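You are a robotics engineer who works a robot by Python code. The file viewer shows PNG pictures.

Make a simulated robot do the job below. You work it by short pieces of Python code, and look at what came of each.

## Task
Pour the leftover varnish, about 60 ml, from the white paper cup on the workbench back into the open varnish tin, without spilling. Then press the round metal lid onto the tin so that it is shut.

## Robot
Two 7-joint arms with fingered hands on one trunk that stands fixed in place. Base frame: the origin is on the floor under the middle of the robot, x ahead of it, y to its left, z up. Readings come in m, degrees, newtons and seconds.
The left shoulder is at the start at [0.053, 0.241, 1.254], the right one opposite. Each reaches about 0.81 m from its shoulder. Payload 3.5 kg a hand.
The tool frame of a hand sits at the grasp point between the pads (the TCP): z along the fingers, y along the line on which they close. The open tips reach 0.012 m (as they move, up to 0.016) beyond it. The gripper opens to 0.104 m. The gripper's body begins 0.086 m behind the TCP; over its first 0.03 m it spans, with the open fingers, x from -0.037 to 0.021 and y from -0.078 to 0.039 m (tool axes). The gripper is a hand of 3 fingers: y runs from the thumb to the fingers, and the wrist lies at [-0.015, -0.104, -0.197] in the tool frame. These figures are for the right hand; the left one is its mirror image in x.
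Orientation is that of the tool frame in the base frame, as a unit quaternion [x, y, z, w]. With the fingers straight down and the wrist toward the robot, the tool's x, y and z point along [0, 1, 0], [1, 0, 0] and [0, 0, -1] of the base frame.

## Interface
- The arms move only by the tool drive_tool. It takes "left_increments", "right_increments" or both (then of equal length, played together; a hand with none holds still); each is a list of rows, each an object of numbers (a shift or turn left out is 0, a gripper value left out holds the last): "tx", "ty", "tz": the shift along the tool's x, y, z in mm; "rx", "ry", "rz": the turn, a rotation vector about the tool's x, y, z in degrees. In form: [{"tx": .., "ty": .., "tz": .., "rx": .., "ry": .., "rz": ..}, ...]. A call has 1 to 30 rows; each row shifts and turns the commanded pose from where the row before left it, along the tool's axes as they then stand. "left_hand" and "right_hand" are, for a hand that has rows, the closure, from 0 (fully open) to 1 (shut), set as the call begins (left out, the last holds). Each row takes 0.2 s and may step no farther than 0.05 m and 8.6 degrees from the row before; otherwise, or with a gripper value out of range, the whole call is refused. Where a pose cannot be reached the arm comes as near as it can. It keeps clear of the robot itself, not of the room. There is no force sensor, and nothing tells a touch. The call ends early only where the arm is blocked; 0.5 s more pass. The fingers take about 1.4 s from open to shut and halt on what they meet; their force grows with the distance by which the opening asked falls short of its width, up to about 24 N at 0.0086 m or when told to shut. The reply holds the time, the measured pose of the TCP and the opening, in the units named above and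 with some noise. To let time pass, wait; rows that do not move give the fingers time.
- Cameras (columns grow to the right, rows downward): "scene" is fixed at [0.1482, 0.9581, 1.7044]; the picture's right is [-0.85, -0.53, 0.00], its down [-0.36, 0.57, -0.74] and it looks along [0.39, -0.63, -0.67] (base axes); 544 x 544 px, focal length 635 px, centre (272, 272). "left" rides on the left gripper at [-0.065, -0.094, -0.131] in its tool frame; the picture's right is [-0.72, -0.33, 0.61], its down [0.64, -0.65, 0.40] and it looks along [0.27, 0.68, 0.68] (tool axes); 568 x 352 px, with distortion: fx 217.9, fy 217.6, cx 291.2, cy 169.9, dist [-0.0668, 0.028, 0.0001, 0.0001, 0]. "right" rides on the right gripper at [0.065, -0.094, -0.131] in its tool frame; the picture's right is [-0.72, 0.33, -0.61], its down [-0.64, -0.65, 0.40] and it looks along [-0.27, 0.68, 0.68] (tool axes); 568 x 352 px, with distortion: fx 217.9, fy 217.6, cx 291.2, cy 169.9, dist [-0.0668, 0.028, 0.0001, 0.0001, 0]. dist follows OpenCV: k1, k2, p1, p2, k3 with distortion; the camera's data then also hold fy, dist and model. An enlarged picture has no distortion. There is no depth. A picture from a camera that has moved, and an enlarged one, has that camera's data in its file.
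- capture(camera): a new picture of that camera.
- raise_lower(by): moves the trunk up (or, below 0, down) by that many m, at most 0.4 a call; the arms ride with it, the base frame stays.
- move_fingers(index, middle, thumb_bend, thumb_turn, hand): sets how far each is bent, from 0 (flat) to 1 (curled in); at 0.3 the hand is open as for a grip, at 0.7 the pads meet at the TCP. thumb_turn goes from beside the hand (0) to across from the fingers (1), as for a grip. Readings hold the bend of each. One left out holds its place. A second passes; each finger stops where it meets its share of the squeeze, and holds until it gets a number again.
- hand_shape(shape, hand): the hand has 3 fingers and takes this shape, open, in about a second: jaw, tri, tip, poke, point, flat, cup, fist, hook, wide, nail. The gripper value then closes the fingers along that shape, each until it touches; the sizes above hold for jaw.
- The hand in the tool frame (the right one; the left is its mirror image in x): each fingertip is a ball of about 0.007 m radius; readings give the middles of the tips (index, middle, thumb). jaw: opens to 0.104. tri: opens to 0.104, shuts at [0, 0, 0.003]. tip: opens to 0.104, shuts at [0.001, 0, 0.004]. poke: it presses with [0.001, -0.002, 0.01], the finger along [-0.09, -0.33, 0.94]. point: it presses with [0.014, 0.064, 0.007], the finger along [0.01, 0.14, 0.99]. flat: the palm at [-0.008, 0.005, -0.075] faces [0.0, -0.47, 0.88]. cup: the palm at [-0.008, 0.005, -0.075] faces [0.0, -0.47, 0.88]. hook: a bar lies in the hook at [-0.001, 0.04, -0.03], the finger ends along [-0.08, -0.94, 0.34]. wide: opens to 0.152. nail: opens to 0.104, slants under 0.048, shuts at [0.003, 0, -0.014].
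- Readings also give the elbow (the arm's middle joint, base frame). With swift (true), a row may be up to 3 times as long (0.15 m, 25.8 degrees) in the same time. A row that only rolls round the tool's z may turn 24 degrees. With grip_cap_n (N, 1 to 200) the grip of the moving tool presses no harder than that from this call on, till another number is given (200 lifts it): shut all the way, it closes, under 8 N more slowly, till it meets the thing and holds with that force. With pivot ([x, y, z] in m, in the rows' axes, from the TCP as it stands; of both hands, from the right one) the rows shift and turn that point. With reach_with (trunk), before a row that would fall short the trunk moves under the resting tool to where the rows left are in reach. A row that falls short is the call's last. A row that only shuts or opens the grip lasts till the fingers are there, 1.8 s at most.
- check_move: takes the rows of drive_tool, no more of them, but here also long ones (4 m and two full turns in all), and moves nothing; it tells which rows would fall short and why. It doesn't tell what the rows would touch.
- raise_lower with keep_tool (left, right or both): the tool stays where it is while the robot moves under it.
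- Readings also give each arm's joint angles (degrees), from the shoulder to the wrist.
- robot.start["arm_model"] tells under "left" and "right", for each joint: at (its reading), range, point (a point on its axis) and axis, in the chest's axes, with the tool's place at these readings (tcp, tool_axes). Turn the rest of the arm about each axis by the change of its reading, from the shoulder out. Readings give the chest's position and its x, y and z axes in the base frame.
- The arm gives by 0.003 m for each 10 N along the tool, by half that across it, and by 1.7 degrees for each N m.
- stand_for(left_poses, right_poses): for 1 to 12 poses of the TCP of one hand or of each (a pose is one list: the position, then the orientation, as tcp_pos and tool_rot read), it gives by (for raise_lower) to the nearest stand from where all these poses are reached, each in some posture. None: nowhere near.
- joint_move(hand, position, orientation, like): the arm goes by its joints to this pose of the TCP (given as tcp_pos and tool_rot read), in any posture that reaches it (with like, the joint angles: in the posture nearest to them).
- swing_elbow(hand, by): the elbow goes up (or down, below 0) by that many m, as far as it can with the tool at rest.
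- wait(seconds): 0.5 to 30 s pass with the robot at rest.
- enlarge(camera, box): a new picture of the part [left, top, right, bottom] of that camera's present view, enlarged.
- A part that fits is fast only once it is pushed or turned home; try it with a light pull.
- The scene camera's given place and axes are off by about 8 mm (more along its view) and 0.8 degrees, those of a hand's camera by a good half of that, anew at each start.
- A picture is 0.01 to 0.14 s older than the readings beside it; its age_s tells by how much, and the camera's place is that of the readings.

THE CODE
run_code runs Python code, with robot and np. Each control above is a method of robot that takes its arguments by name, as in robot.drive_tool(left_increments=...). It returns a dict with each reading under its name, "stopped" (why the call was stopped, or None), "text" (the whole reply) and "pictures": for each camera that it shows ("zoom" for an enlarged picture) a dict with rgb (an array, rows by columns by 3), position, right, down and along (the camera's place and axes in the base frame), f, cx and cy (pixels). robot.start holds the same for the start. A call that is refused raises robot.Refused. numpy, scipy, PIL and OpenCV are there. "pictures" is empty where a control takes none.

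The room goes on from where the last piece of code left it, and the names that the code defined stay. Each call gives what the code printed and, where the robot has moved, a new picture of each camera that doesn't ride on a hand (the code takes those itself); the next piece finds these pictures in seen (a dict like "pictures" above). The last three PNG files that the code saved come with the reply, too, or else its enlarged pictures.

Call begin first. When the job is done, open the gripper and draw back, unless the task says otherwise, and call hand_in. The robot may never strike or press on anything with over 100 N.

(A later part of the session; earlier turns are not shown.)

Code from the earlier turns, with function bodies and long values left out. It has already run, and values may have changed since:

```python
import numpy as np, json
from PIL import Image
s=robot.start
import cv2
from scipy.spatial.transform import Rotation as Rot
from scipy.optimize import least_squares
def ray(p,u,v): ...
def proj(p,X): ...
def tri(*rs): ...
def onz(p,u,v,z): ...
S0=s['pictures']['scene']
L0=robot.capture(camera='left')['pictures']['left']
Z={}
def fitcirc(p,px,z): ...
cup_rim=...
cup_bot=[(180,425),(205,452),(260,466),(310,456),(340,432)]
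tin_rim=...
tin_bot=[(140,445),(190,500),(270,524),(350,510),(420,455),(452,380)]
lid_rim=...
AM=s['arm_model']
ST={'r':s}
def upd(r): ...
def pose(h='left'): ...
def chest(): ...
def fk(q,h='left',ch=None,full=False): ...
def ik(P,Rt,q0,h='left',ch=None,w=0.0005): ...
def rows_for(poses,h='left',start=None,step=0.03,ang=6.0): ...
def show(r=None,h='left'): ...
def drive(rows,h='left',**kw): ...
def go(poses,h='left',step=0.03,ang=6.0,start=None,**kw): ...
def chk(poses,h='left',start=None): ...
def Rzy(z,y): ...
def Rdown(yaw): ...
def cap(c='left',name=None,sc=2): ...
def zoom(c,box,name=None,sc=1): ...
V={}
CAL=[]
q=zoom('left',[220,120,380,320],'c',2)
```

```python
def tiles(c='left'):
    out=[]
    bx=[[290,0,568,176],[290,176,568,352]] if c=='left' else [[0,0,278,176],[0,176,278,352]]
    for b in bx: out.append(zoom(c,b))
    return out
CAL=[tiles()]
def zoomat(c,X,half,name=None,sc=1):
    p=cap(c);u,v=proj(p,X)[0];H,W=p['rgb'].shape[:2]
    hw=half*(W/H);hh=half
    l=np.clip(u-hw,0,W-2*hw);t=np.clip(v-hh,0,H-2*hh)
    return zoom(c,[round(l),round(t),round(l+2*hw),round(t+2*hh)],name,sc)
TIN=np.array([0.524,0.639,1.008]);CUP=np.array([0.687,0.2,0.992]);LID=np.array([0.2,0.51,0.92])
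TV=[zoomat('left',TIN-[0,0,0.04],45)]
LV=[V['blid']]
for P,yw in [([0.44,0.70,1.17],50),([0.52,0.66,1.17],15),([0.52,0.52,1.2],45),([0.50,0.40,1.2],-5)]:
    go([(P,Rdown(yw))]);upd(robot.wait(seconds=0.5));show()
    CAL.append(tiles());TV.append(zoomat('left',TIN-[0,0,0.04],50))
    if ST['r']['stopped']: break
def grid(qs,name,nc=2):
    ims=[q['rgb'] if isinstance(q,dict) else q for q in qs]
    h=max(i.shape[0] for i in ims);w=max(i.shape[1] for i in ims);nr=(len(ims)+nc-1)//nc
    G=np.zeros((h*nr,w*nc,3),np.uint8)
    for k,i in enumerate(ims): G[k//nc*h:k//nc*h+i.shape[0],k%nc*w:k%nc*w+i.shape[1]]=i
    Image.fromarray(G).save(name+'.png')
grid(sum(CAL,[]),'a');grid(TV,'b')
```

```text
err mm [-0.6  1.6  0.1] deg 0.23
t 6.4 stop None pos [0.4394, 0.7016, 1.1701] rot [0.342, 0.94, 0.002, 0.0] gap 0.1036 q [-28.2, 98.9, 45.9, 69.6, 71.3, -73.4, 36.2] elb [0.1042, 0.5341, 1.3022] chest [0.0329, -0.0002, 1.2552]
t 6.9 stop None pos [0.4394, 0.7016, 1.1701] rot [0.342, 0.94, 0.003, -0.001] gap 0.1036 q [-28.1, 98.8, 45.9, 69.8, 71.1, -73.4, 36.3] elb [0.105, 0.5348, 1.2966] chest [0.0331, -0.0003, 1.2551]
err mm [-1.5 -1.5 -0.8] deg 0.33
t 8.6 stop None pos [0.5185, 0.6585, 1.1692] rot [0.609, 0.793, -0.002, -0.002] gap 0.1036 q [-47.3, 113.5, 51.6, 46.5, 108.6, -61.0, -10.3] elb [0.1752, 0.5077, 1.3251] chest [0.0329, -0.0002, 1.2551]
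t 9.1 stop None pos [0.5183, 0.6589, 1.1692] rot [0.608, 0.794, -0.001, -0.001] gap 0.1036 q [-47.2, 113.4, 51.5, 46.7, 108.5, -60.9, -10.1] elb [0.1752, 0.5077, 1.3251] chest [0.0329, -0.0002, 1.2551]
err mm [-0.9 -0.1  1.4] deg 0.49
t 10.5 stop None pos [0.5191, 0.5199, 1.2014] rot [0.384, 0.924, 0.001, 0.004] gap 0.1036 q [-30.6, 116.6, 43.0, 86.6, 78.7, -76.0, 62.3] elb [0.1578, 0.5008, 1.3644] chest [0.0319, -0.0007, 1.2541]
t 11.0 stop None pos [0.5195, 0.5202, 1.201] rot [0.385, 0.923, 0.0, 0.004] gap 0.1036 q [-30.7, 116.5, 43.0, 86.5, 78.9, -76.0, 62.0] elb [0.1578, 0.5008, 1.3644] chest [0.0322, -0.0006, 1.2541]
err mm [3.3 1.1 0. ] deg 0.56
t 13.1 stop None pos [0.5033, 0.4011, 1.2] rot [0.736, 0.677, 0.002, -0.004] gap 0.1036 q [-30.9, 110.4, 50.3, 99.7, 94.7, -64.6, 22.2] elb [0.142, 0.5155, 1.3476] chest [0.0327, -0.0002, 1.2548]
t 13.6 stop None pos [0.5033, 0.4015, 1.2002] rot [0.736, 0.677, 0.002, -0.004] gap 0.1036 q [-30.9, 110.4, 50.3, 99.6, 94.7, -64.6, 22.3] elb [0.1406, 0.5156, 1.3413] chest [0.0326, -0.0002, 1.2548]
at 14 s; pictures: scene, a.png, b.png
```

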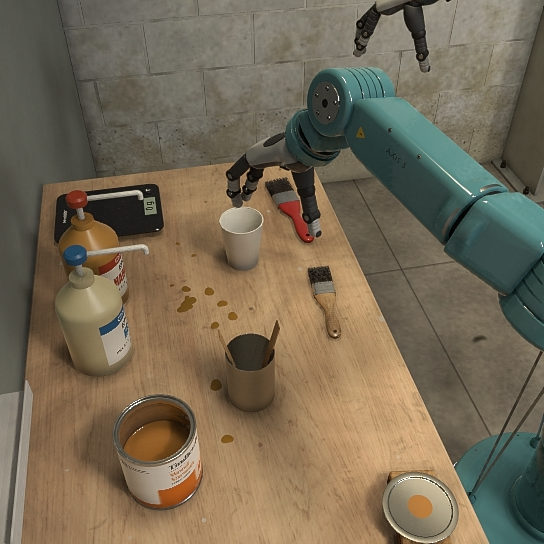

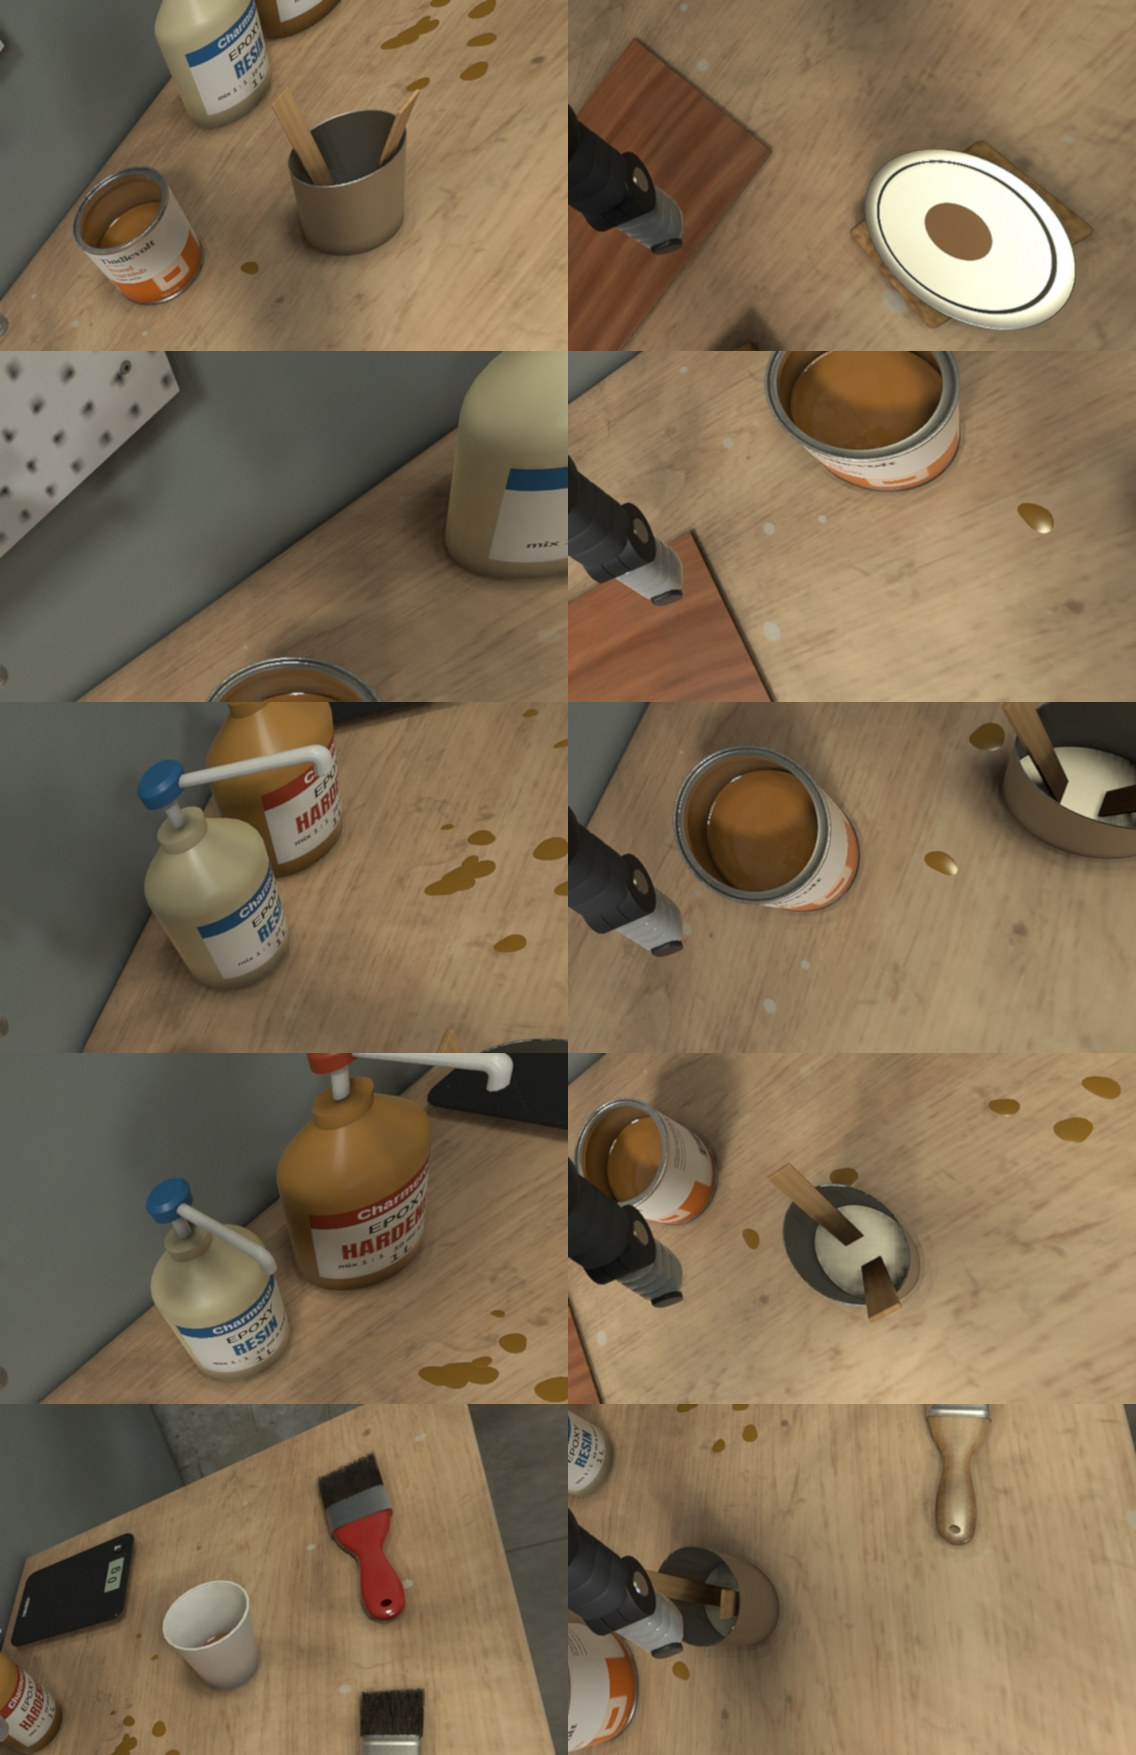

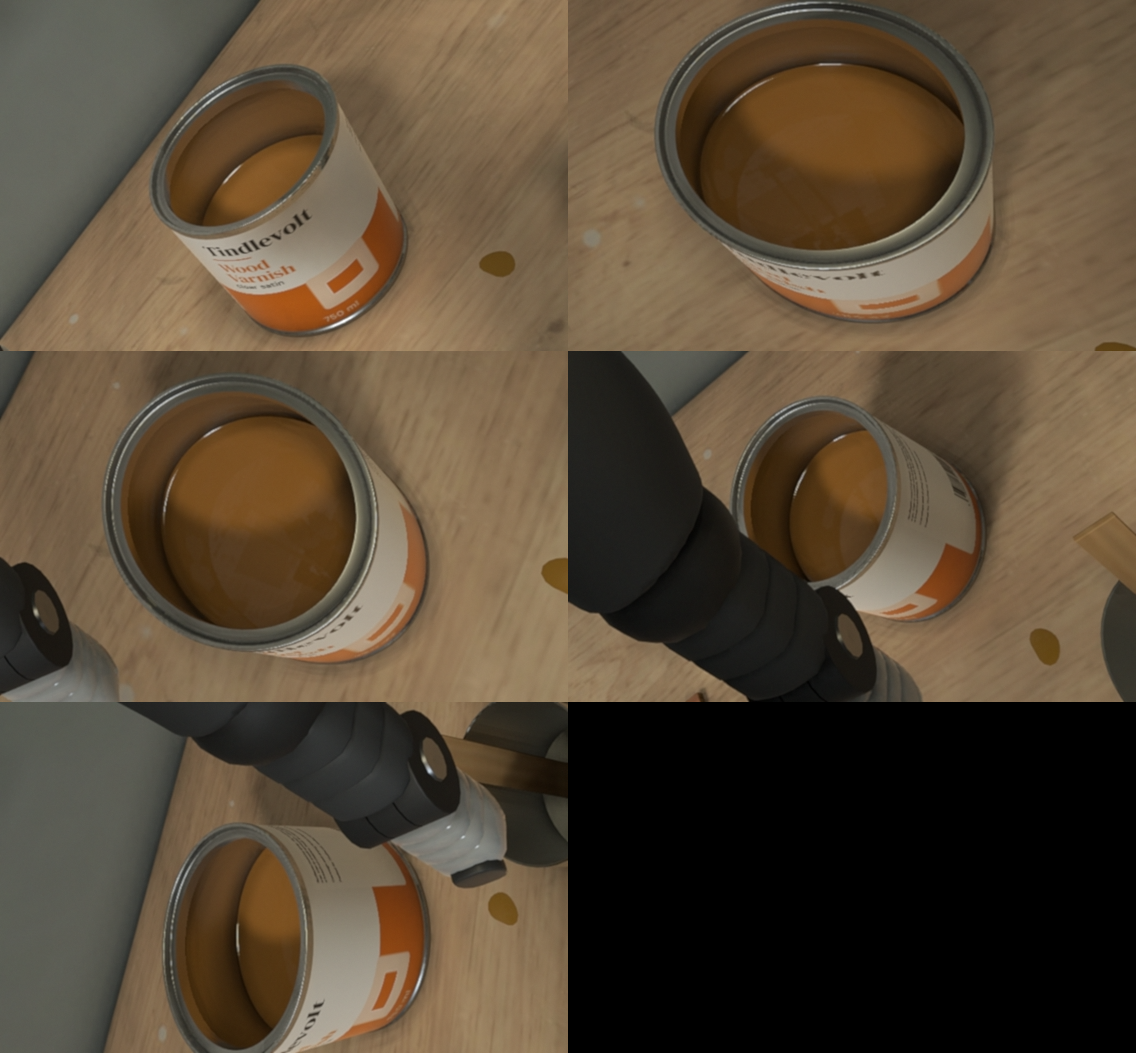

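```python
import time
CV=[zoomat('left',CUP-[0,0,0.04],40)]
RT=tiles('right');CVR=zoomat('right',CUP-[0,0,0.04],40)
SC=[zoom('scene',b) for b in ([120,160,330,370],[200,280,410,490],[20,334,230,544],[240,334,450,544],[220,140,400,320])]
CORR={'left':np.zeros(6),'right':np.zeros(6),'scene':np.zeros(6)}
def cc(p,c,x=None):
    x=CORR[c] if x is None else x
    M=np.c_[p['right'],p['down'],p['along']]
    U,_,Vt=np.linalg.svd(M);M=U@Vt
    M2=M@Rot.from_rotvec(x[3:6]).as_matrix()
    q=dict(p);q['position']=np.array(p['position'])+M@x[:3];q['right'],q['down'],q['along']=M2.T
    return q
def ortho(p,x0,y0,nx,ny,res,z):
    xs=x0+res*np.arange(nx);ys=y0+res*np.arange(ny)
    X,Y=np.meshgrid(xs,ys);P=np.c_[X.ravel(),Y.ravel(),np.full(X.size,z)]
    uv=proj(p,P).astype(np.float32)-0.5
    dep=(P-p['position'])@p['along'];uv[dep<0.02]=-100
    im=cv2.remap(p['rgb'],uv[:,0].reshape(ny,nx),uv[:,1].reshape(ny,nx),cv2.INTER_LINEAR)
    H,W=p['rgb'].shape[:2]
    m=((uv[:,0]>1)&(uv[:,0]<W-2)&(uv[:,1]>1)&(uv[:,1]<H-2)).reshape(ny,nx)
    return im,m
def bp(im):
    g=np.log(im.astype(np.float32)+8);g=g[...,2]*0.6+g[...,1]*0.4
    return cv2.GaussianBlur(g,(0,0),1.0)-cv2.GaussianBlur(g,(0,0),5)
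VIEWS=[(q,'scene',-1) for q in SC]+[(q,'left',i) for i,t in enumerate(CAL) for q in t]+[(q,'left',i) for i,q in enumerate(TV)]+[(CV[0],'left',4)]+[(q,'right',9) for q in RT]
print([ (float(q['cx']),float(q['f'])) for q in SC])
def matches(zt,sr,thr):
    x0,y0,res=0.1,0.0,0.001;nx,ny=800,850
    O=[]
    for q,c,i in VIEWS:
        im,m=ortho(cc(q,c),x0,y0,nx,ny,res,zt);O.append((bp(im),cv2.erode(m.astype(np.uint8),np.ones((2*(20+sr)+5,)*2,np.uint8),borderValue=0)))
    M=[];h=20
    for a in range(len(VIEWS)):
        for b in range(a+1,len(VIEWS)):
            if VIEWS[a][2]==VIEWS[b][2]: continue
            mm=O[a][1]&O[b][1]
            for iy in range(60,ny-60,25):
                for ix in range(60,nx-60,25):
                    if not mm[iy,ix]: continue
                    T=O[a][0][iy-h:iy+h+1,ix-h:ix+h+1];I=O[b][0][iy-h-sr:iy+h+sr+1,ix-h-sr:ix+h+sr+1]
                    R=cv2.matchTemplate(I,T,cv2.TM_CCOEFF_NORMED);_,mx,_,(jx,jy)=cv2.minMaxLoc(R)
                    if mx<thr or jx in(0,2*sr) or jy in(0,2*sr): continue
                    Hs=np.array([[R[jy,jx+1]+R[jy,jx-1]-2*mx,(R[jy+1,jx+1]+R[jy-1,jx-1]-R[jy+1,jx-1]-R[jy-1,jx+1])/4],[0,R[jy+1,jx]+R[jy-1,jx]-2*mx]]);Hs[1,0]=Hs[0,1]
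                    if np.linalg.eigvalsh(Hs).max()>-0.03: continue
                    d=-np.linalg.solve(Hs,[(R[jy,jx+1]-R[jy,jx-1])/2,(R[jy+1,jx]-R[jy-1,jx])/2])
                    Pa=[x0+ix*res,y0+iy*res,zt];Pb=[x0+(ix+jx-sr+d[0])*res,y0+(iy+jy-sr+d[1])*res,zt]
                    M.append((a,b,*proj(cc(VIEWS[a][0],VIEWS[a][1]),Pa)[0],*proj(cc(VIEWS[b][0],VIEWS[b][1]),Pb)[0]))
    return np.array(M)
def onzv(p,uv,z):
    d=np.outer((uv[:,0]-p['cx'])/p['f'],p['right'])+np.outer((uv[:,1]-p['cy'])/p['f'],p['down'])+p['along']
    return p['position']+d*((z-p['position'][2])/d[:,2])[:,None]
def resid(x,M):
    C={'left':x[0:6],'right':x[6:12],'scene':x[12:18]};z=x[18]
    A=np.zeros((len(M),2));B=A.copy()
    for k,(q,c,i) in enumerate(VIEWS):
        p=cc(q,c,C[c]);ia=M[:,0]==k;ib=M[:,1]==k
        A[ia]=onzv(p,M[ia,2:4],z)[:,:2];B[ib]=onzv(p,M[ib,4:6],z)[:,:2]
    return (A-B)
sig=np.r_[[0.004]*3,[0.008]*3,[0.004]*3,[0.008]*3,[0.008]*3,[0.014]*3]
def solve(M,x0,fs):
    def f(x):
        e=resid(x,M).ravel()/fs
        e=np.sign(e)*np.sqrt(np.log1p(e*e))
        return np.r_[e*0.3,x[:18]/sig]
    r=least_squares(f,x0,x_scale=0.001);return r.x
t0=time.time()
X=np.r_[np.zeros(18),0.893]
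for sr,thr,fs in((22,0.65,0.003),(6,0.6,0.001)):
    M=matches(X[18],sr,thr);X=solve(M,X,fs);X=solve(M,X,fs/2)
    CORR={'left':X[0:6],'right':X[6:12],'scene':X[12:18]}
    e=np.linalg.norm(resid(X,M),axis=1);print(len(M),np.percentile(e,[25,50,75,90]),X,time.time()-t0)
```

```text
[(393.8, 1645.5), (186.5, 1645.5), (652.8, 1645.5), (82.9, 1645.5), (157.2, 1919.8)]
423 [0.0004 0.0008 0.0014 0.0022] [-0.0013  0.0007 -0.0018  0.0021 -0.0054 -0.0043 -0.001  -0.0011  0.0023  0.0022  0.0019 -0.0034  0.0023  0.0034 -0.0055 -0.006  -0.0178 -0.0102
  0.8828] 4.281198740005493
1048 [0.0002 0.0005 0.0017 0.0024] [-0.0006 -0.0003 -0.0026  0.0011 -0.0084 -0.0044 -0.0015 -0.001   0.0027  0.0049  0.0034 -0.0042  0.0045  0.0008 -0.0074 -0.0078 -0.0204 -0.0106
  0.8827] 17.27635669708252
at 14 s; pictures: 064_zoom.png, 065_zoom.png, 066_zoom.png
```

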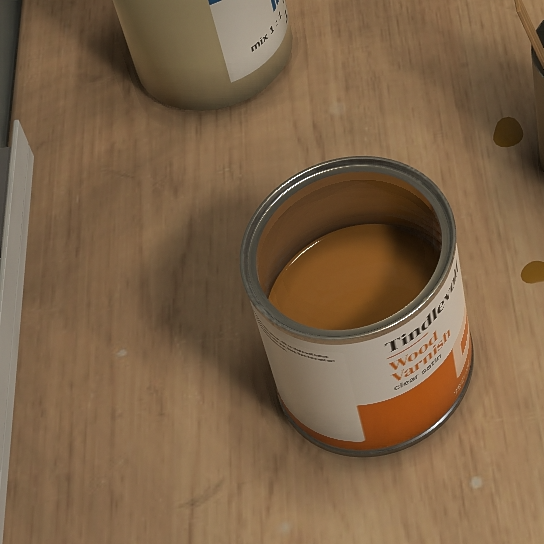

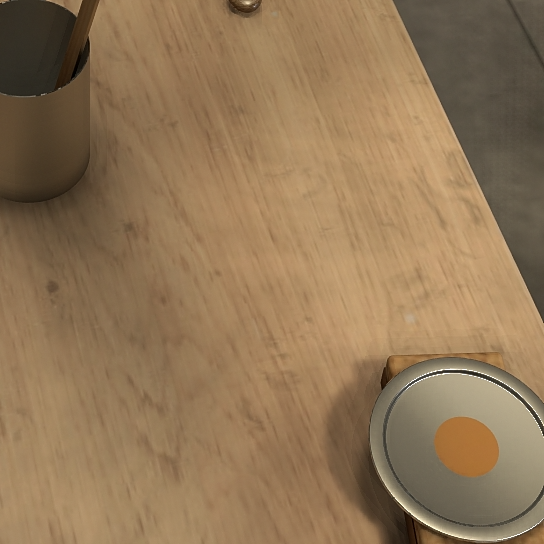

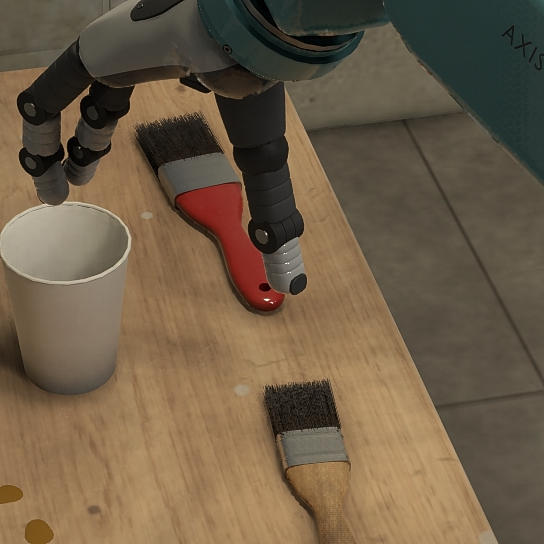

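```python
E=resid(X,M)
import collections
D=collections.defaultdict(list)
for m,e in zip(M,E): D[(VIEWS[int(m[0])][2],VIEWS[int(m[1])][2])].append(e)
for k,v in sorted(D.items()): v=np.array(v)*1000;print(k,len(v),np.median(v,0).round(2),np.median(np.abs(v-np.median(v,0)),0).round(2))
def overlay(p,c,curves=(),pts=(),sc=2):
    q=cc(p,c);im=cv2.resize(p['rgb'],None,fx=sc,fy=sc,interpolation=cv2.INTER_CUBIC)
    for C in curves:
        uv=proj(q,C)*sc-0.5
        for u,v in uv:
            if abs(u)<5000 and abs(v)<5000: cv2.circle(im,(int(round(u)),int(round(v))),1,(0,255,0),-1)
    for P,rad in pts:
        u,v=proj(q,P)[0]*sc-0.5;dep=(np.array(P)-q['position'])@q['along']
        cv2.circle(im,(int(round(u)),int(round(v))),max(2,int(rad*q['f']/dep*sc)),(255,0,0),1)
    return im
def circ(c,r,n=72,R=None):
    t=np.linspace(0,2*np.pi,n,endpoint=False);P=np.c_[r*np.cos(t),r*np.sin(t),0*t]
    return np.array(c)+(P if R is None else R.apply(P))
def tips(h='left'):
    p,r=pose(h);return p+r.apply(np.array(ST['r'][h+'_fingertips']))
Image.fromarray(overlay(SC[4],'scene',pts=[(t,0.007) for t in tips()])).save('a.png')
q=V['fing'];p,r=q['tcp']
Image.fromarray(overlay(q,'left',pts=[(t,0.007) for t in p+r.apply(np.array(s['left_fingertips']))])).save('b.png')
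```

```text
(-1, 0) 97 [0.16 0.12] [0.22 0.17]
(-1, 1) 27 [ 0.36 -0.87] [0.15 0.1 ]
(-1, 2) 62 [-0.41  1.97] [0.15 0.17]
(-1, 3) 55 [-0.01  0.02] [0.11 0.11]
(-1, 4) 191 [ 0.03 -0.08] [0.16 0.09]
(-1, 9) 97 [-0.02  0.02] [0.06 0.07]
(0, 1) 35 [ 0.07 -0.89] [0.63 0.28]
(0, 2) 48 [-0.6   1.64] [0.25 0.09]
(0, 3) 54 [-0.17 -0.2 ] [0.29 0.26]
(0, 4) 35 [-0.16 -0.28] [0.22 0.18]
(0, 9) 20 [-0.34 -0.31] [0.17 0.06]
(1, 0) 7 [0.29 1.21] [0.42 0.19]
(1, 2) 59 [-0.31  2.57] [0.52 0.22]
(1, 3) 18 [0.33 0.71] [0.43 0.4 ]
(1, 4) 3 [0.44 1.44] [0.07 0.24]
(2, 0) 9 [ 0.61 -1.74] [0.26 0.26]
(2, 1) 10 [-2.46  1.39] [0.81 0.62]
(2, 3) 38 [ 0.5 -2. ] [0.19 0.28]
(2, 4) 32 [ 0.54 -2.14] [0.12 0.1 ]
(2, 9) 27 [ 0.34 -1.95] [0.07 0.11]
(3, 0) 10 [-0.11  0.12] [0.1  0.07]
(3, 2) 1 [-0.58  2.19] [0. 0.]
(3, 4) 43 [ 0.24 -0.16] [0.08 0.12]
(3, 9) 21 [0.01 0.09] [0.08 0.07]
(4, 0) 2 [ 0.08 -0.13] [0.09 0.04]
(4, 9) 47 [-0.06  0.17] [0.13 0.09]
at 14 s; pictures: a.png, b.png
```

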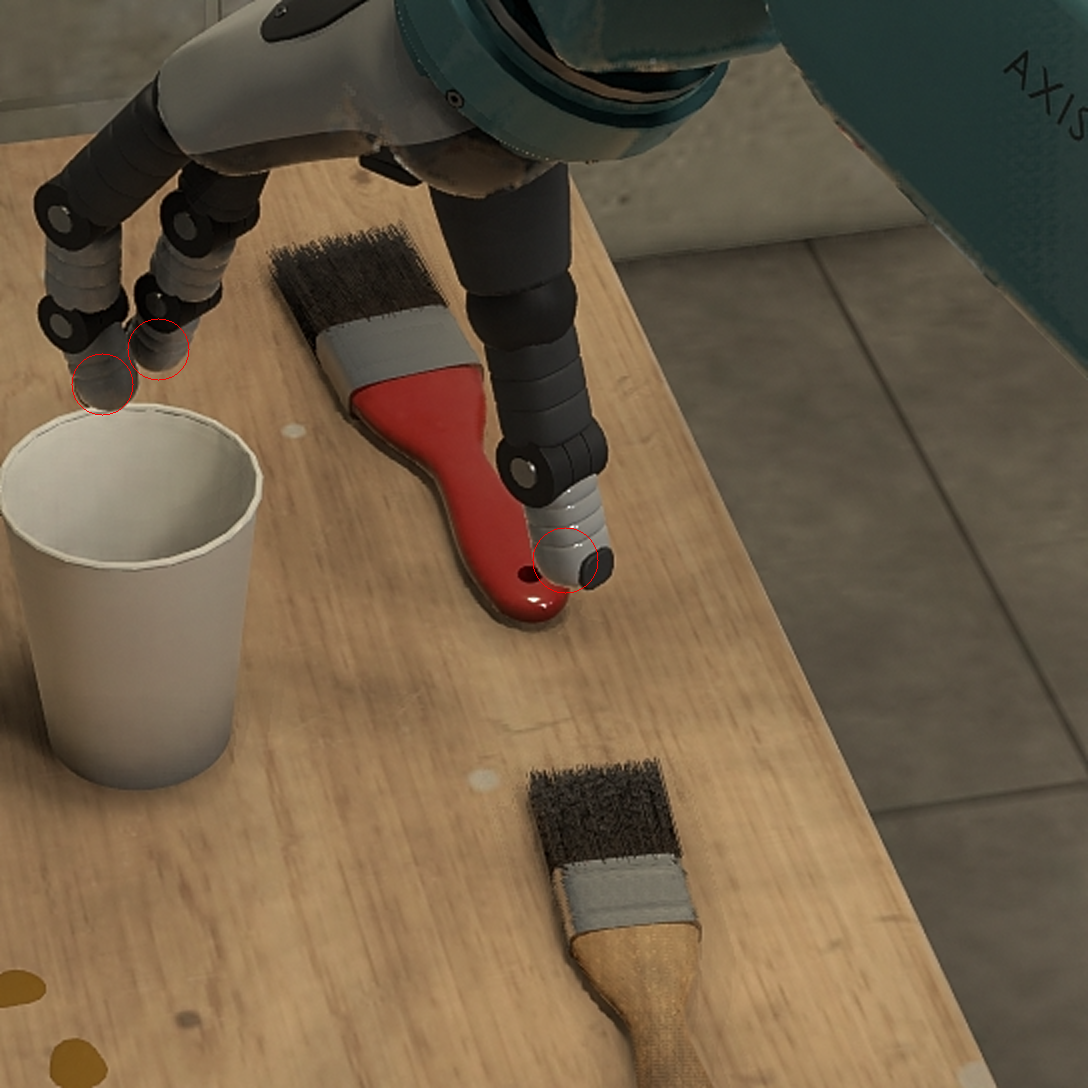

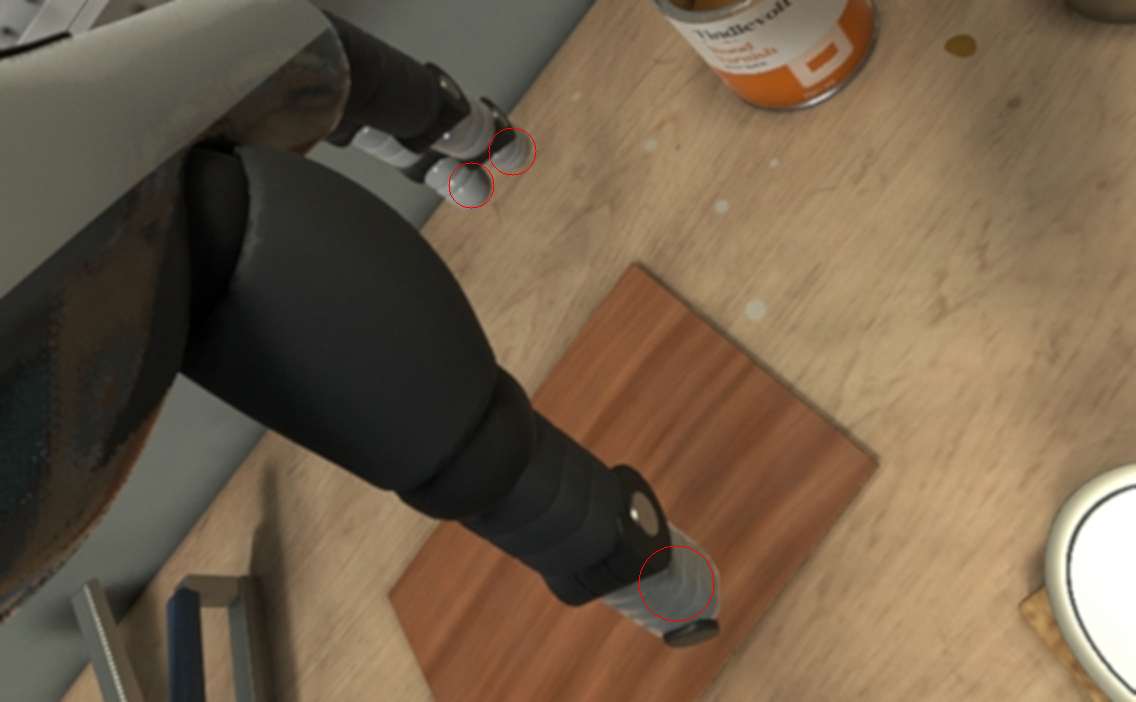

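```python
ZT=X[18]
zc=cc(Z['cup'],'scene');zn=cc(Z['tin'],'scene');zl=cc(Z['lid'],'scene')
print('cup bot',fitcirc(zc,cup_bot,ZT))
for z in (0.975,0.98,0.985): print(z,fitcirc(zc,cup_rim,z))
print('tin bot',fitcirc(zn,tin_bot,ZT+0.001))
for z in (0.995,1.0,1.005): print(z,fitcirc(zn,tin_rim,z))
lp=[(267,295),(300,190),(380,137),(460,123),(560,135),(680,190),(790,285),(855,400),(869,470),(845,565),(770,622),(670,641),(550,622),(420,555),(310,420)]
lp=[(u/2,v/2) for u,v in lp]
for z in (0.90,0.91,0.92,0.93): print(z,fitcirc(zl,lid_rim,z),fitcirc(cc(V['blid'],'left'),lp,z))
sc0=cc(S0,'scene')
A=cc(V['a'],'left');B=cc(V['b'],'left');l0=cc(L0,'left')
print('stickL',tri(ray(sc0,438/2,655/2),ray(A,1005/2,268/2),ray(B,853/2,97/2),ray(l0,607/2,380/2)))
print('stickR',tri(ray(sc0,555/2,645/2),ray(B,988/2,92/2)))
print('shelf corner',tri(ray(sc0,53/2,762/2),ray(B,412/2,95/2)),tri(ray(sc0,66/2,790/2),ray(B,428/2,113/2)))
print('spout blue',tri(ray(sc0,293/2,505/2),ray(l0,545/2,246/2)),'cap',tri(ray(sc0,150/2,505/2),ray(l0,483/2,247/2),ray(A,825/2,10/2)))
print('spout red',tri(ray(sc0,283/2,398/2),ray(l0,580/2,149/2)))
for k,(u,v) in {'pot':(502,785),'resin':(205,700),'hard':(205,580),'brush':(668,668),'brush2':(638,540),'edge1':(615,308),'edge2':(975,1088),'back':(87,368),'back2':(45,1088)}.items():
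    print(k,onz(sc0,u/2,v/2,ZT))
print('pegboard corner',tri(ray(A,610/2,135/2),ray(B,577/2,43/2)))
```

```text
cup bot (array([0.7038, 0.2134, 0.0308]), np.float64(0.00017483760968324893))
0.975 (array([0.709 , 0.2066, 0.0415]), np.float64(0.0010315815994716843))
0.98 (array([0.7051, 0.2118, 0.0412]), np.float64(0.0010245523116704514))
0.985 (array([0.7013, 0.2169, 0.041 ]), np.float64(0.0010175230238561248))
tin bot (array([0.5314, 0.652 , 0.0545]), np.float64(0.0005843301844927692))
0.995 (array([0.5337, 0.6505, 0.0544]), np.float64(0.0009795659682003965))
1.0 (array([0.5309, 0.6527, 0.054 ]), np.float64(0.0009727040891957112))
1.005 (array([0.5282, 0.6548, 0.0537]), np.float64(0.0009658422102394176))
0.9 (array([0.2059, 0.5075, 0.0503]), np.float64(0.0005763972649838328)) (array([0.2051, 0.5161, 0.0511]), np.float64(0.0014491243493418154))
0.91 (array([0.2051, 0.5131, 0.0497]), np.float64(0.0005692704615184244)) (array([0.205 , 0.5161, 0.0498]), np.float64(0.0014135476170337308))
0.92 (array([0.2043, 0.5187, 0.049 ]), np.float64(0.000562143658021555)) (array([0.2049, 0.5161, 0.0486]), np.float64(0.0013779708848073793))
0.93 (array([0.2035, 0.5243, 0.0484]), np.float64(0.0005550168545904524)) (array([0.2048, 0.5161, 0.0473]), np.float64(0.001342394152577038))
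stickL (array([0.538 , 0.4961, 1.0359]), [0.0068, 0.0011, 0.0031, 0.004])
stickR (array([0.4817, 0.4341, 1.0346]), [0.0012, 0.0012])
shelf corner (array([0.5298, 0.7836, 1.2421]), [0.0001, 0.0001]) (array([0.5267, 0.7846, 1.2247]), [0.0002, 0.0002])
spout blue (array([0.6914, 0.4676, 1.0917]), [0.0008, 0.0008]) cap (array([0.7648, 0.5377, 1.105 ]), [0.0032, 0.0027, 0.0059])
spout red (array([0.789 , 0.3699, 1.0923]), [0.0002, 0.0002])
pot [0.5103 0.4673 0.8827]
resin [0.7722 0.5319 0.8827]
hard [0.8764 0.4253 0.8827]
brush [0.4601 0.2865 0.8827]
brush2 [0.5647 0.158  0.8827]
edge1 [ 0.7959 -0.1854  0.8827]
edge2 [0.1127 0.4987 0.8827]
back [1.2354 0.2466 0.8827]
back2 [0.6236 0.8316 0.8827]
pegboard corner (array([0.7199, 0.7238, 1.1264]), [0.0006, 0.0006])
at 14 s; pictures: none, as the robot has not moved
```

```python
TIN=np.array([0.531,0.6525,0.999]);CUPB=np.array([0.704,0.213,ZT]);HC=0.098;RT_,RB_=0.0412,0.0308;LID=np.array([0.205,0.516,0.915])
def Rside(yaw,pitch):
    a,b=np.radians(yaw),np.radians(pitch)
    return Rzy([np.cos(a)*np.cos(b),np.sin(a)*np.cos(b),-np.sin(b)],[-np.sin(a),np.cos(a),0])
HS=np.array([[0,0.044,0.003,0.011],[0.003,0.055,-0.025,0.018],[0.005,0.045,-0.055,0.022],[0.005,0.02,-0.085,0.03],[0,-0.043,0.002,0.009],[0,-0.05,-0.025,0.012],[0,-0.052,-0.06,0.017],[0.008,-0.04,-0.10,0.04],[0.015,-0.07,-0.15,0.052],[-0.065,-0.094,-0.131,0.025],[0.015,-0.104,-0.197,0.055]])
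wn=np.array([0.691,0.723]);wt=np.array([-0.723,0.691])
def cyl(P,c,r,z1):
    a=np.linalg.norm(P[:,:2]-c,axis=1)-r;b=P[:,2]-z1
    return np.where((a>0)&(b>0),np.hypot(a,b),np.maximum(a,b))
def clear(P,Rm,q=None,ch=None,tin=True):
    S=np.c_[P+HS[:,:3]@Rm.T,HS[:,3]]
    if q is not None:
        _,_,J=fk(q,'left',ch,True)
        S=np.r_[S,[np.r_[J[5]+(J[3]-J[5])*t,0.06] for t in np.linspace(0,1,6)]]
    C=S[:,:3];n=C[:,:2]@wn;t=C[:,:2]@wt
    d={'table':np.where(n>0.40,C[:,2]-ZT,np.hypot(np.maximum(C[:,2]-ZT,0),0.40-n)),'wall':1.01-n,'pot':cyl(C,[0.51,0.467],0.05,1.04),'resin':cyl(C,[0.77,0.535],0.06,1.12),'spout':cyl(C,[0.70,0.475],0.02,1.11),'hard':cyl(C,[0.86,0.42],0.08,1.12),
       'shelf':np.sqrt(np.maximum(0.93-n,0)**2+np.maximum(0.15-t,0)**2+np.maximum(np.abs(C[:,2]-1.23)-0.02,0)**2),'lid':cyl(C,LID[:2],0.06,0.92)}
    if tin: d['tin']=cyl(C,TIN[:2],0.054,TIN[2])
    return {k:float((v-S[:,3]).min()) for k,v in d.items()}
print([np.dot(wn,x) for x in ([1.2354,0.2466],[0.6236,0.8316],[0.7199,0.7238],[0.53,0.784],[0.7959,-0.1854],[0.1127,0.4987])],np.dot(wt,[0.53,0.784]))
GH=0.058
def pourpose(head,pitch,delta,th,lip):
    a=np.radians(head+delta);d=np.array([np.cos(a),np.sin(a),0]);ax=np.cross([0,0,1],d)
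    Rt=Rot.from_rotvec(ax*np.radians(th))
    return lip-Rt.apply(d*RT_+[0,0,HC-GH]),Rt*Rside(head,pitch)
rg=np.array(AM['left']['range'])
def marg(q): return float(np.minimum(q-rg[:,0],rg[:,1]-q).min())
def ikfast(P,Rt,q0,ch=None,n=25,h='left'):
    rg=np.array(AM[h]['range']);mid=rg.mean(1);hw=(rg[:,1]-rg[:,0])/2
    q=np.array(q0,float);m=AM[h];c,C=ch if ch is not None else chest()
    AX=np.array(m['axis']);AX=AX/np.linalg.norm(AX,axis=1)[:,None];PT=np.array(m['point'])
    for it in range(n):
        Rs=Rot.from_rotvec(AX*np.radians(q-m['at'])[:,None]).as_matrix()
        Rm=C.copy();t=c.copy();ps=[];ax=[]
        for i in range(7):
            ps.append(Rm@PT[i]+t);ax.append(Rm@AX[i]);t=Rm@(PT[i]-Rs[i]@PT[i])+t;Rm=Rm@Rs[i]
        p=Rm@np.array(m['tcp'])+t;r=Rm@np.array(m['tool_axes']).T
        e=np.r_[P-p,0.2*Rot.from_matrix(Rt@r.T).as_rotvec()]
        ax=np.array(ax);J=np.r_[np.cross(ax,p-np.array(ps)).T,0.2*ax.T]
        Ji=J.T@np.linalg.inv(J@J.T+1e-4*np.eye(6))
        g=-((q-mid)/hw)**5*0.3*(it<n-4)
        dq=Ji@e+(np.eye(7)-Ji@J)@g
        dq*=min(1,0.5/np.abs(dq).max().clip(1e-9))
        q=np.clip(q+np.degrees(dq),rg[:,0],rg[:,1])
    return q,float(np.linalg.norm(e))
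rng=np.random.default_rng(0)
t0=time.time()
for pitch in (20,35):
  for yaw in (-50,-35,-20,-5,10):
    P=CUPB+[0,0,GH];Rm=Rside(yaw,pitch).as_matrix()
    q,e=ikfast(P,Rm,[30,30,0,70,0,0,0],n=40);c=clear(P,Rm,q);k=min(c,key=c.get)
    print(pitch,yaw,q.round(0),round(e,4),k,round(c[k],3))
print(time.time()-t0)
```

```text
[np.float64(1.0319532), np.float64(1.0321544), np.float64(1.0207583), np.float64(0.9330620000000001), np.float64(0.41592270000000003), np.float64(0.4384358)] 0.15855399999999994
20 -50 [ 34.  10.  -6.  65.  40. -21.  49.] 0.0 table 0.043
20 -35 [ 31.  -2.   3.  71.  -8. -22.  83.] 0.0 table 0.043
20 -20 [ 33. -18.  15.  69. -54. -22. 111.] 0.0 table 0.043
20 -5 [ 37. -12.  -3.  59. 105.  46. -30.] 0.0 table 0.043
20 10 [ 50. -17.  -3.  34.  93.  63. -10.] 0.0 table 0.043
35 -50 [ 38.   9.  -7.  69.  18. -38.  60.] 0.0 table 0.045
35 -35 [ 36.   4.  -9.  73. -12. -43.  90.] 0.0 table 0.045
35 -20 [ 37.  -1. -13.  70. -34. -52. 113.] 0.0 table 0.045
35 -5 [ 97. -23. 146.  65. -76.  26.  34.] 0.1364 table 0.045
35 10 [ 88. -23. 130.  51. -28.  40.   4.] 0.1792 table 0.045
0.1722877025604248
at 14 s; pictures: none, as the robot has not moved
```

```python
def lipat(th,d):
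    h=np.interp(th,[0,40,60,70,80,100,130],[0.125,0.085,0.05,0.035,0.028,0.025,0.025])
    o=np.interp(th,[0,60,90,130],[0.012,0.012,0.008,0.0])
    return TIN+[0,0,h]-d*o
res=[]
for dz in (0,0.08):
  ch=(chest()[0]+[0,0,dz],chest()[1])
  for pitch in (15,25):
    for head in (-30,-15,0,15,30,45):
      for delta in (-90,-60,-30,0,30,60,90):
        a=np.radians(head+delta);d=np.array([np.cos(a),np.sin(a),0])
        q=np.array([30,30,0,70,0,-20,60.]);mm=999;cm=(9,'');em=0;Q=[]
        for th in (0,20,40,60,75,90,105,120):
            P,R=pourpose(head,pitch,delta,th,lipat(th,d));Rm=R.as_matrix()
            q,e=ikfast(P,Rm,q,ch,n=30 if th==0 else 10);Q.append(q)
            c=clear(P,Rm,q,ch);k=min(c,key=c.get);cm=min(cm,(c[k],k));mm=min(mm,marg(q));em=max(em,e)
            if em>0.003: break
        if em<0.003 and cm[0]>0.008: res.append((dz,pitch,head,delta,round(mm),round(cm[0],3),cm[1],Q[0].round(0),Q[-1].round(0)))
for r_ in res: print(r_)
```

```text
(0, 15, -30, -60, 22, 0.015, 'tin', array([ 57.,  81., -75.,  48.,  25.,  29., 150.]), array([ 18.,  83., -42.,  71.,  79.,  43., -25.]))
(0, 15, -30, -30, 20, 0.011, 'pot', array([-46., 102.,  -0.,  58.,  72.,  38., 126.]), array([ 35.,  72., -32.,  92.,  -2., -64.,  41.]))
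(0, 15, -15, -60, 60, 0.015, 'tin', array([ -4.,  63.,  21.,  73.,  68., -14.,  74.]), array([  5.,  42.,  26.,  84., -15.,   3.,  16.]))
(0, 15, 0, -60, 54, 0.015, 'tin', array([ 14.,  34.,  40.,  88.,  22., -39.,  80.]), array([ 10.,  34.,  23.,  90., -48., -16.,  36.]))
(0, 15, 15, -30, 31, 0.02, 'pot', array([ 23.,  14.,  46., 103.,  -9., -47.,  85.]), array([ 59.,  23.,   4.,  49., -65., -82.,  28.]))
(0, 25, -30, -60, 42, 0.015, 'tin', array([ 23.,  63.,  15.,  52.,  95., -41.,  24.]), array([  26.,   22.,   53.,   74.,   97.,  -43., -130.]))
(0, 25, -15, -60, 50, 0.015, 'tin', array([  3.,  61.,  25.,  75.,  57., -31.,  72.]), array([ 14.,  27.,  33.,  84., -50.,   6.,  28.]))
(0, 25, 0, -60, 53, 0.008, 'pot', array([ 17.,  38.,  38.,  89.,  19., -51.,  79.]), array([ 11.,  35.,  16.,  86., -75., -27.,  57.]))
(0, 25, 15, -30, 24, 0.018, 'pot', array([ 25.,  17.,  43., 104., -11., -60.,  81.]), array([ 69.,  21.,   2.,  26., -76., -83.,  36.]))
(0.08, 15, -30, -60, 23, 0.015, 'tin', array([ 52.,  67., -79.,  25.,  35.,  40., 143.]), array([ 17.,  67., -34.,  55.,  59.,  45., -17.]))
(0.08, 15, -30, -30, 37, 0.011, 'pot', array([ 36.,  75., -63.,  43.,  39.,  35., 135.]), array([ 32.,  67., -38.,  85., -12., -60.,  51.]))
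(0.08, 15, -15, -60, 59, 0.015, 'tin', array([  4.,  69., -11.,  62.,  67.,   8.,  90.]), array([  7.,  37.,  22.,  70.,   7.,  16., -11.]))
(0.08, 15, 0, -60, 37, 0.015, 'tin', array([ 11.,  31.,  37.,  78.,  23., -24.,  79.]), array([ 21.,  14.,  42.,  77., -54.,   9.,  18.]))
(0.08, 15, 15, -30, 32, 0.02, 'pot', array([ 19.,   9.,  48.,  94., -10., -32.,  86.]), array([ 58.,  22.,   4.,  35., -68., -77.,  43.]))
(0.08, 25, -30, -60, 28, 0.015, 'tin', array([ 62.,  74., -91.,  38.,  29.,  29., 144.]), array([ 16.,  64., -32.,  58.,  69.,  48., -35.]))
(0.08, 25, -15, -60, 41, 0.015, 'tin', array([  2.,  62.,  10.,  66.,  65., -14.,  70.]), array([ 20.,  18.,  43.,  69., -44.,  24.,   7.]))
(0.08, 25, 0, -60, 24, 0.008, 'pot', array([ 13.,  33.,  37.,  81.,  18., -37.,  77.]), array([ 38.,   1.,  67.,  72., -71.,  28.,   1.]))
at 14 s; pictures: none, as the robot has not moved
```

```python
RG=Rside(-35,20);PG=CUPB+[0,0,GH]
hd=np.array([np.cos(np.radians(-35)),np.sin(np.radians(-35)),0])
P1=PG-0.11*hd+[0,0,0.22]
chk([(P1,RG),(PG-0.11*hd+[0,0,0.04],RG),(PG,RG)])
q,e=ikfast(P1,RG.as_matrix(),[31,10,3,90,0,-22,83]);print(q,e,fk(q,full=True)[2][3])
go([(P1,RG)])
```

```text
left hand would fall short: row 1, 2, 3 (row 1: joint 1, 7 at its end (1 is at the shoulder); short by 0.004 m and 2.0 degrees; another posture of the arm reaches the last pose; with reach_with the robot looks for a place from which the rows are in reach)
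left fingertips at the last pose, as now bent (base frame): [[0.74, 0.255, 0.946], [0.736, 0.258, 0.929], [0.67, 0.161, 0.941]]
[ 32.3002  17.2127   0.0058 116.9744   8.6841 -69.633   88.2585] 3.514397131144126e-11 [0.2092 0.3295 1.0095]
err mm [-3.2933  1.2066  3.9134] deg 1.64
t 17.1 stop None pos [0.6106, 0.2773, 1.1646] rot [0.258, 0.783, -0.173, 0.539] gap 0.1036 q [-65.3, 116.9, 59.8, 117.4, 11.2, -52.5, 173.4] elb [0.2068, 0.4999, 1.2891] chest [0.0326, -0.0001, 1.2543]
at 17 s; pictures: scene
```

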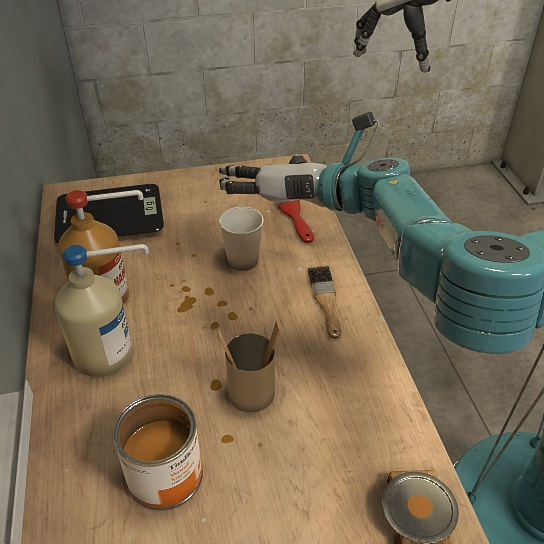

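```python
r=upd(robot.swing_elbow(hand='left',by=-0.22));show();print(r['text'][:300])
```

```text
t 17.5 stop None pos [0.6103, 0.2774, 1.1643] rot [0.258, 0.784, -0.172, 0.538] gap 0.1036 q [-65.3, 116.9, 59.8, 117.5, 11.3, -52.5, 173.3] elb [0.2068, 0.4999, 1.2891] chest [0.0327, -0.0002, 1.2543]
clock: 17.5
left_tcp_pos: [0.6103, 0.2774, 1.1643]
left_tool_rot: [0.258, 0.784, -0.172, 0.538]
left_finger_gap: 0.1036
left_shape: jaw
left_bend: [0.3, 0.3, 0.3, 0.97]
left_fingertips: [[-0.0059, 0.0577, 0.003], [0.0113, 0.0598, 0.0039], [0.0007, -0.0592, 0.0026]]
left_joint angles: [-65.3, 116.9,
at 18 s; pictures: scene
```

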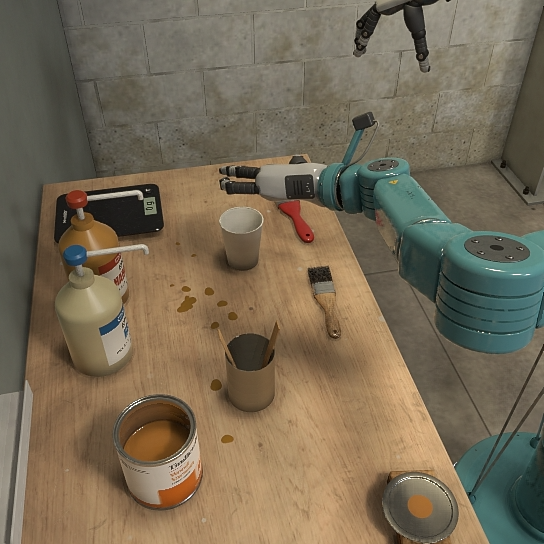

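```python
print(r['text'][-400:])
qa=np.array(ST['r']['left_joint angles'])
P1b=P1+[-0.02,0,0.03]
qb,e=ikfast(P1b,RG.as_matrix(),[31,10,3,90,0,-22,83]);print(qb,e)
for t in np.linspace(0,1,11):
    q=qa+(qb-qa)*t;P,Rm=fk(q);c=clear(P,Rm,q);k=min(c,key=c.get);print(round(t,1),P,k,round(c[k],3))
```

```text
right_bend: [0.3, 0.3, 0.3, 0.97]
right_fingertips: [[0.0059, 0.0584, 0.003], [-0.011, 0.059, 0.0041], [0.0001, -0.0593, 0.0021]]
right_joint angles: [113.2, 8.0, -75.7, 79.1, -110.9, 97.2, -112.7]
right_elbow: [0.338, -0.2564, 1.3542]
trunk travel left (down, up): [-0.35, 0.404]
chest position: [0.0327, -0.0002, 1.2543]
chest axes: [[0.9958, 0.0, -0.0915], [0.0, 1.0, 0.0], [0.0915, 0.0, 0.9958]]
[ 34.6022  19.0202   0.3796 122.2942  10.4315 -77.0348  89.5024] 5.212087225416218e-11
0.0 [0.6105 0.2774 1.1631] spout 0.133
0.1 [0.5988 0.375  1.1979] spout 0.112
0.2 [0.5715 0.4584 1.2171] spout 0.138
0.3 [0.5384 0.522  1.217 ] pot 0.158
0.4 [0.5098 0.5614 1.1991] pot 0.141
0.5 [0.4942 0.5737 1.1699] pot 0.115
0.6 [0.4961 0.5585 1.1393] pot 0.087
0.7 [0.5148 0.517  1.1186] pot 0.069
0.8 [0.5444 0.4526 1.1173] pot 0.063
0.9 [0.5747 0.3703 1.1412] lid 0.059
1.0 [0.5939 0.2761 1.1907] table 0.075
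at 18 s; pictures: none, as the robot has not moved
```

```python
p,r_=pose()
go([(p+[0,0.02,0.09],Rside(-25,28))])
P1b=np.array([0.59,0.29,1.23]);Rb=Rside(-35,12)
qa=np.array(ST['r']['left_joint angles'])
qb,e=ikfast(P1b,Rb.as_matrix(),[31,10,3,90,0,-22,83]);print(qb,e)
for t in np.linspace(0,1,6):
    q=qa+(qb-qa)*t;P,Rm=fk(q);c=clear(P,Rm,q);k=min(c,key=c.get);print(round(t,1),P,k,round(c[k],3))
r=upd(robot.joint_move(hand='left',position=P1b.tolist(),orientation=Rb.as_quat().tolist(),like=qb.tolist()));show()
```

```text
err mm [-1.7  0.2  0.1] deg 0.42
t 18.7 stop None pos [0.6086, 0.2976, 1.2544] rot [0.184, 0.838, -0.114, 0.501] gap 0.1036 q [-47.4, 122.8, 59.6, 115.1, 40.3, -66.7, 159.2] elb [0.2052, 0.4801, 1.3503] chest [0.0326, -0.0004, 1.2551]
[ 35.147   19.4895   4.2379 123.403   13.6826 -72.9375  91.5073] 6.202999954163512e-11
0.0 [0.6093 0.2978 1.2526] spout 0.18
0.2 [0.5615 0.461  1.2841] spout 0.197
0.4 [0.5102 0.5483 1.2488] shelf 0.159
0.6 [0.5055 0.5414 1.1878] pot 0.139
0.8 [0.5487 0.4462 1.1668] lid 0.068
1.0 [0.59 0.29 1.23] table 0.079
t 23.7 stop None pos [0.5915, 0.2891, 1.2295] rot [0.231, 0.742, -0.19, 0.6] gap 0.1036 q [100.7, 71.5, -94.9, 123.6, 12.9, -55.2, 167.0] elb [0.1765, 0.5162, 1.2577] chest [0.0334, 0.0002, 1.2523]
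at 24 s; pictures: scene
```

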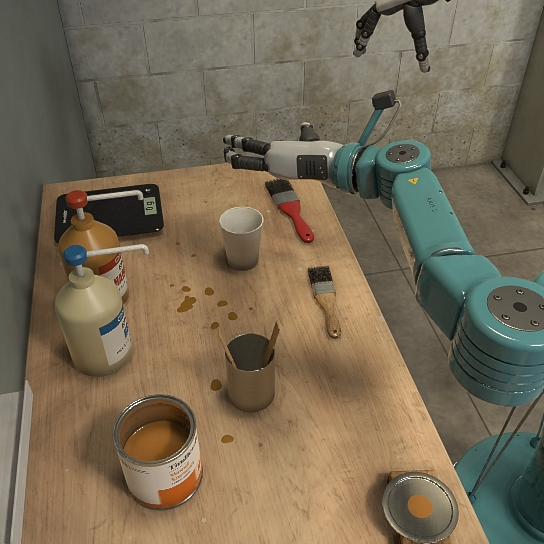

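```python
r=upd(robot.swing_elbow(hand='left',by=-0.20));show()
chk([(P1,RG),(PG-0.11*hd+[0,0,0.04],RG),(PG,RG)])
```

```text
t 26.1 stop None pos [0.5897, 0.2904, 1.2292] rot [0.233, 0.742, -0.189, 0.599] gap 0.1036 q [35.5, 37.3, -7.2, 123.4, 15.9, -68.0, 111.0] elb [0.1978, 0.4219, 1.0595] chest [0.033, 0.0006, 1.2544]
every row is in reach
left fingertips at the last pose, as now bent (base frame): [[0.742, 0.257, 0.947], [0.739, 0.261, 0.93], [0.673, 0.163, 0.941]]
at 26 s; pictures: scene
```

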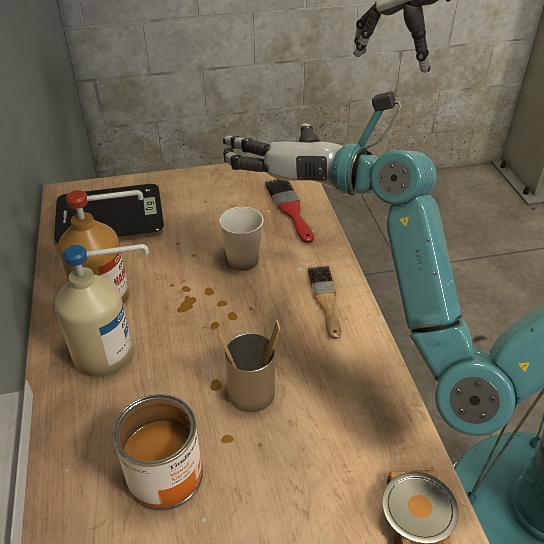

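```python
ch=chest()
for head in (-20,-12,-5,3):
  for delta in (-65,-55,-45):
    a=np.radians(head+delta);d=np.array([np.cos(a),np.sin(a),0])
    q=np.array([30,30,0,70,0,-20,60.]);mm=999;C={};em=0;Q=[]
    for th in (0,20,40,60,70,80,90,105,120,130):
        P,R=pourpose(head,20,delta,th,lipat(th,d));Rm=R.as_matrix()
        q,e=ikfast(P,Rm,q,ch,n=30 if th==0 else 10);Q.append(q)
        for k,v in clear(P,Rm,q,ch).items(): C[k]=min(C.get(k,9),round(v,3))
        mm=min(mm,marg(q));em=max(em,e)
    print(head,delta,round(mm),round(em,4),{k:v for k,v in C.items() if v<0.08},Q[0].round(0),Q[-1].round(0))
```

```text
-20 -65 65 0.0 {'table': 0.073, 'wall': 0.074, 'shelf': 0.067, 'lid': 0.066, 'tin': 0.013} [  4.  66.  17.  67.  87. -21.  51.] [  2.  50.  16.  73.  18.  26. -17.]
-20 -55 56 0.0 {'table': 0.079, 'pot': 0.052, 'shelf': 0.068, 'lid': 0.053, 'tin': 0.017} [ -1.  66.  21.  69.  86. -21.  53.] [  7.  37.  25.  88. -31.  -4.  12.]
-20 -45 50 0.0 {'pot': 0.014, 'shelf': 0.071, 'tin': 0.022} [ -5.  65.  25.  72.  84. -21.  55.] [ 10.  57.  -3.  94. -36. -46.  37.]
-12 -65 55 0.0 {'table': 0.07, 'pot': 0.061, 'shelf': 0.074, 'lid': 0.039, 'tin': 0.013} [  5.  55.  28.  77.  50. -30.  76.] [ 10.  32.  32.  79. -33.  18.  12.]
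-12 -55 54 0.0 {'pot': 0.031, 'shelf': 0.077, 'lid': 0.054, 'tin': 0.017} [  2.  54.  31.  79.  49. -31.  76.] [  8.  38.  19.  90. -53. -17.  34.]
-12 -45 51 0.0 {'pot': -0.008, 'tin': 0.022} [  0.  52.  34.  82.  49. -32.  76.] [ 18.  57. -12.  92. -37. -57.  37.]
-5 -65 47 0.0 {'table': 0.057, 'pot': 0.044, 'shelf': 0.078, 'lid': 0.03, 'tin': 0.013} [ 12.  43.  36.  84.  31. -40.  79.] [ 15.  24.  36.  83. -51.  14.  19.]
-5 -55 53 0.0 {'pot': 0.013, 'lid': 0.062, 'tin': 0.017} [ 10.  42.  37.  86.  31. -41.  79.] [  9.  42.  10.  90. -56. -32.  39.]
-5 -45 51 0.0 {'pot': -0.026, 'lid': 0.079, 'tin': 0.022} [  8.  41.  39.  89.  30. -42.  79.] [ 24.  51. -13.  88. -40. -63.  33.]
3 -65 37 0.0 {'table': 0.051, 'pot': 0.024, 'lid': 0.034, 'tin': 0.013} [ 19.  32.  40.  90.  14. -47.  80.] [ 22.  14.  42.  85. -72.  13.  25.]
3 -55 50 0.0 {'table': 0.072, 'pot': -0.008, 'lid': 0.057, 'tin': 0.017} [ 17.  31.  41.  93.  14. -48.  80.] [ 14.  42.   3.  89. -57. -44.  38.]
3 -45 47 0.0 {'table': 0.069, 'pot': -0.043, 'lid': 0.058, 'tin': 0.022} [ 16.  30.  42.  95.  14. -49.  80.] [ 29.  42. -10.  83. -47. -66.  27.]
at 26 s; pictures: none, as the robot has not moved
```

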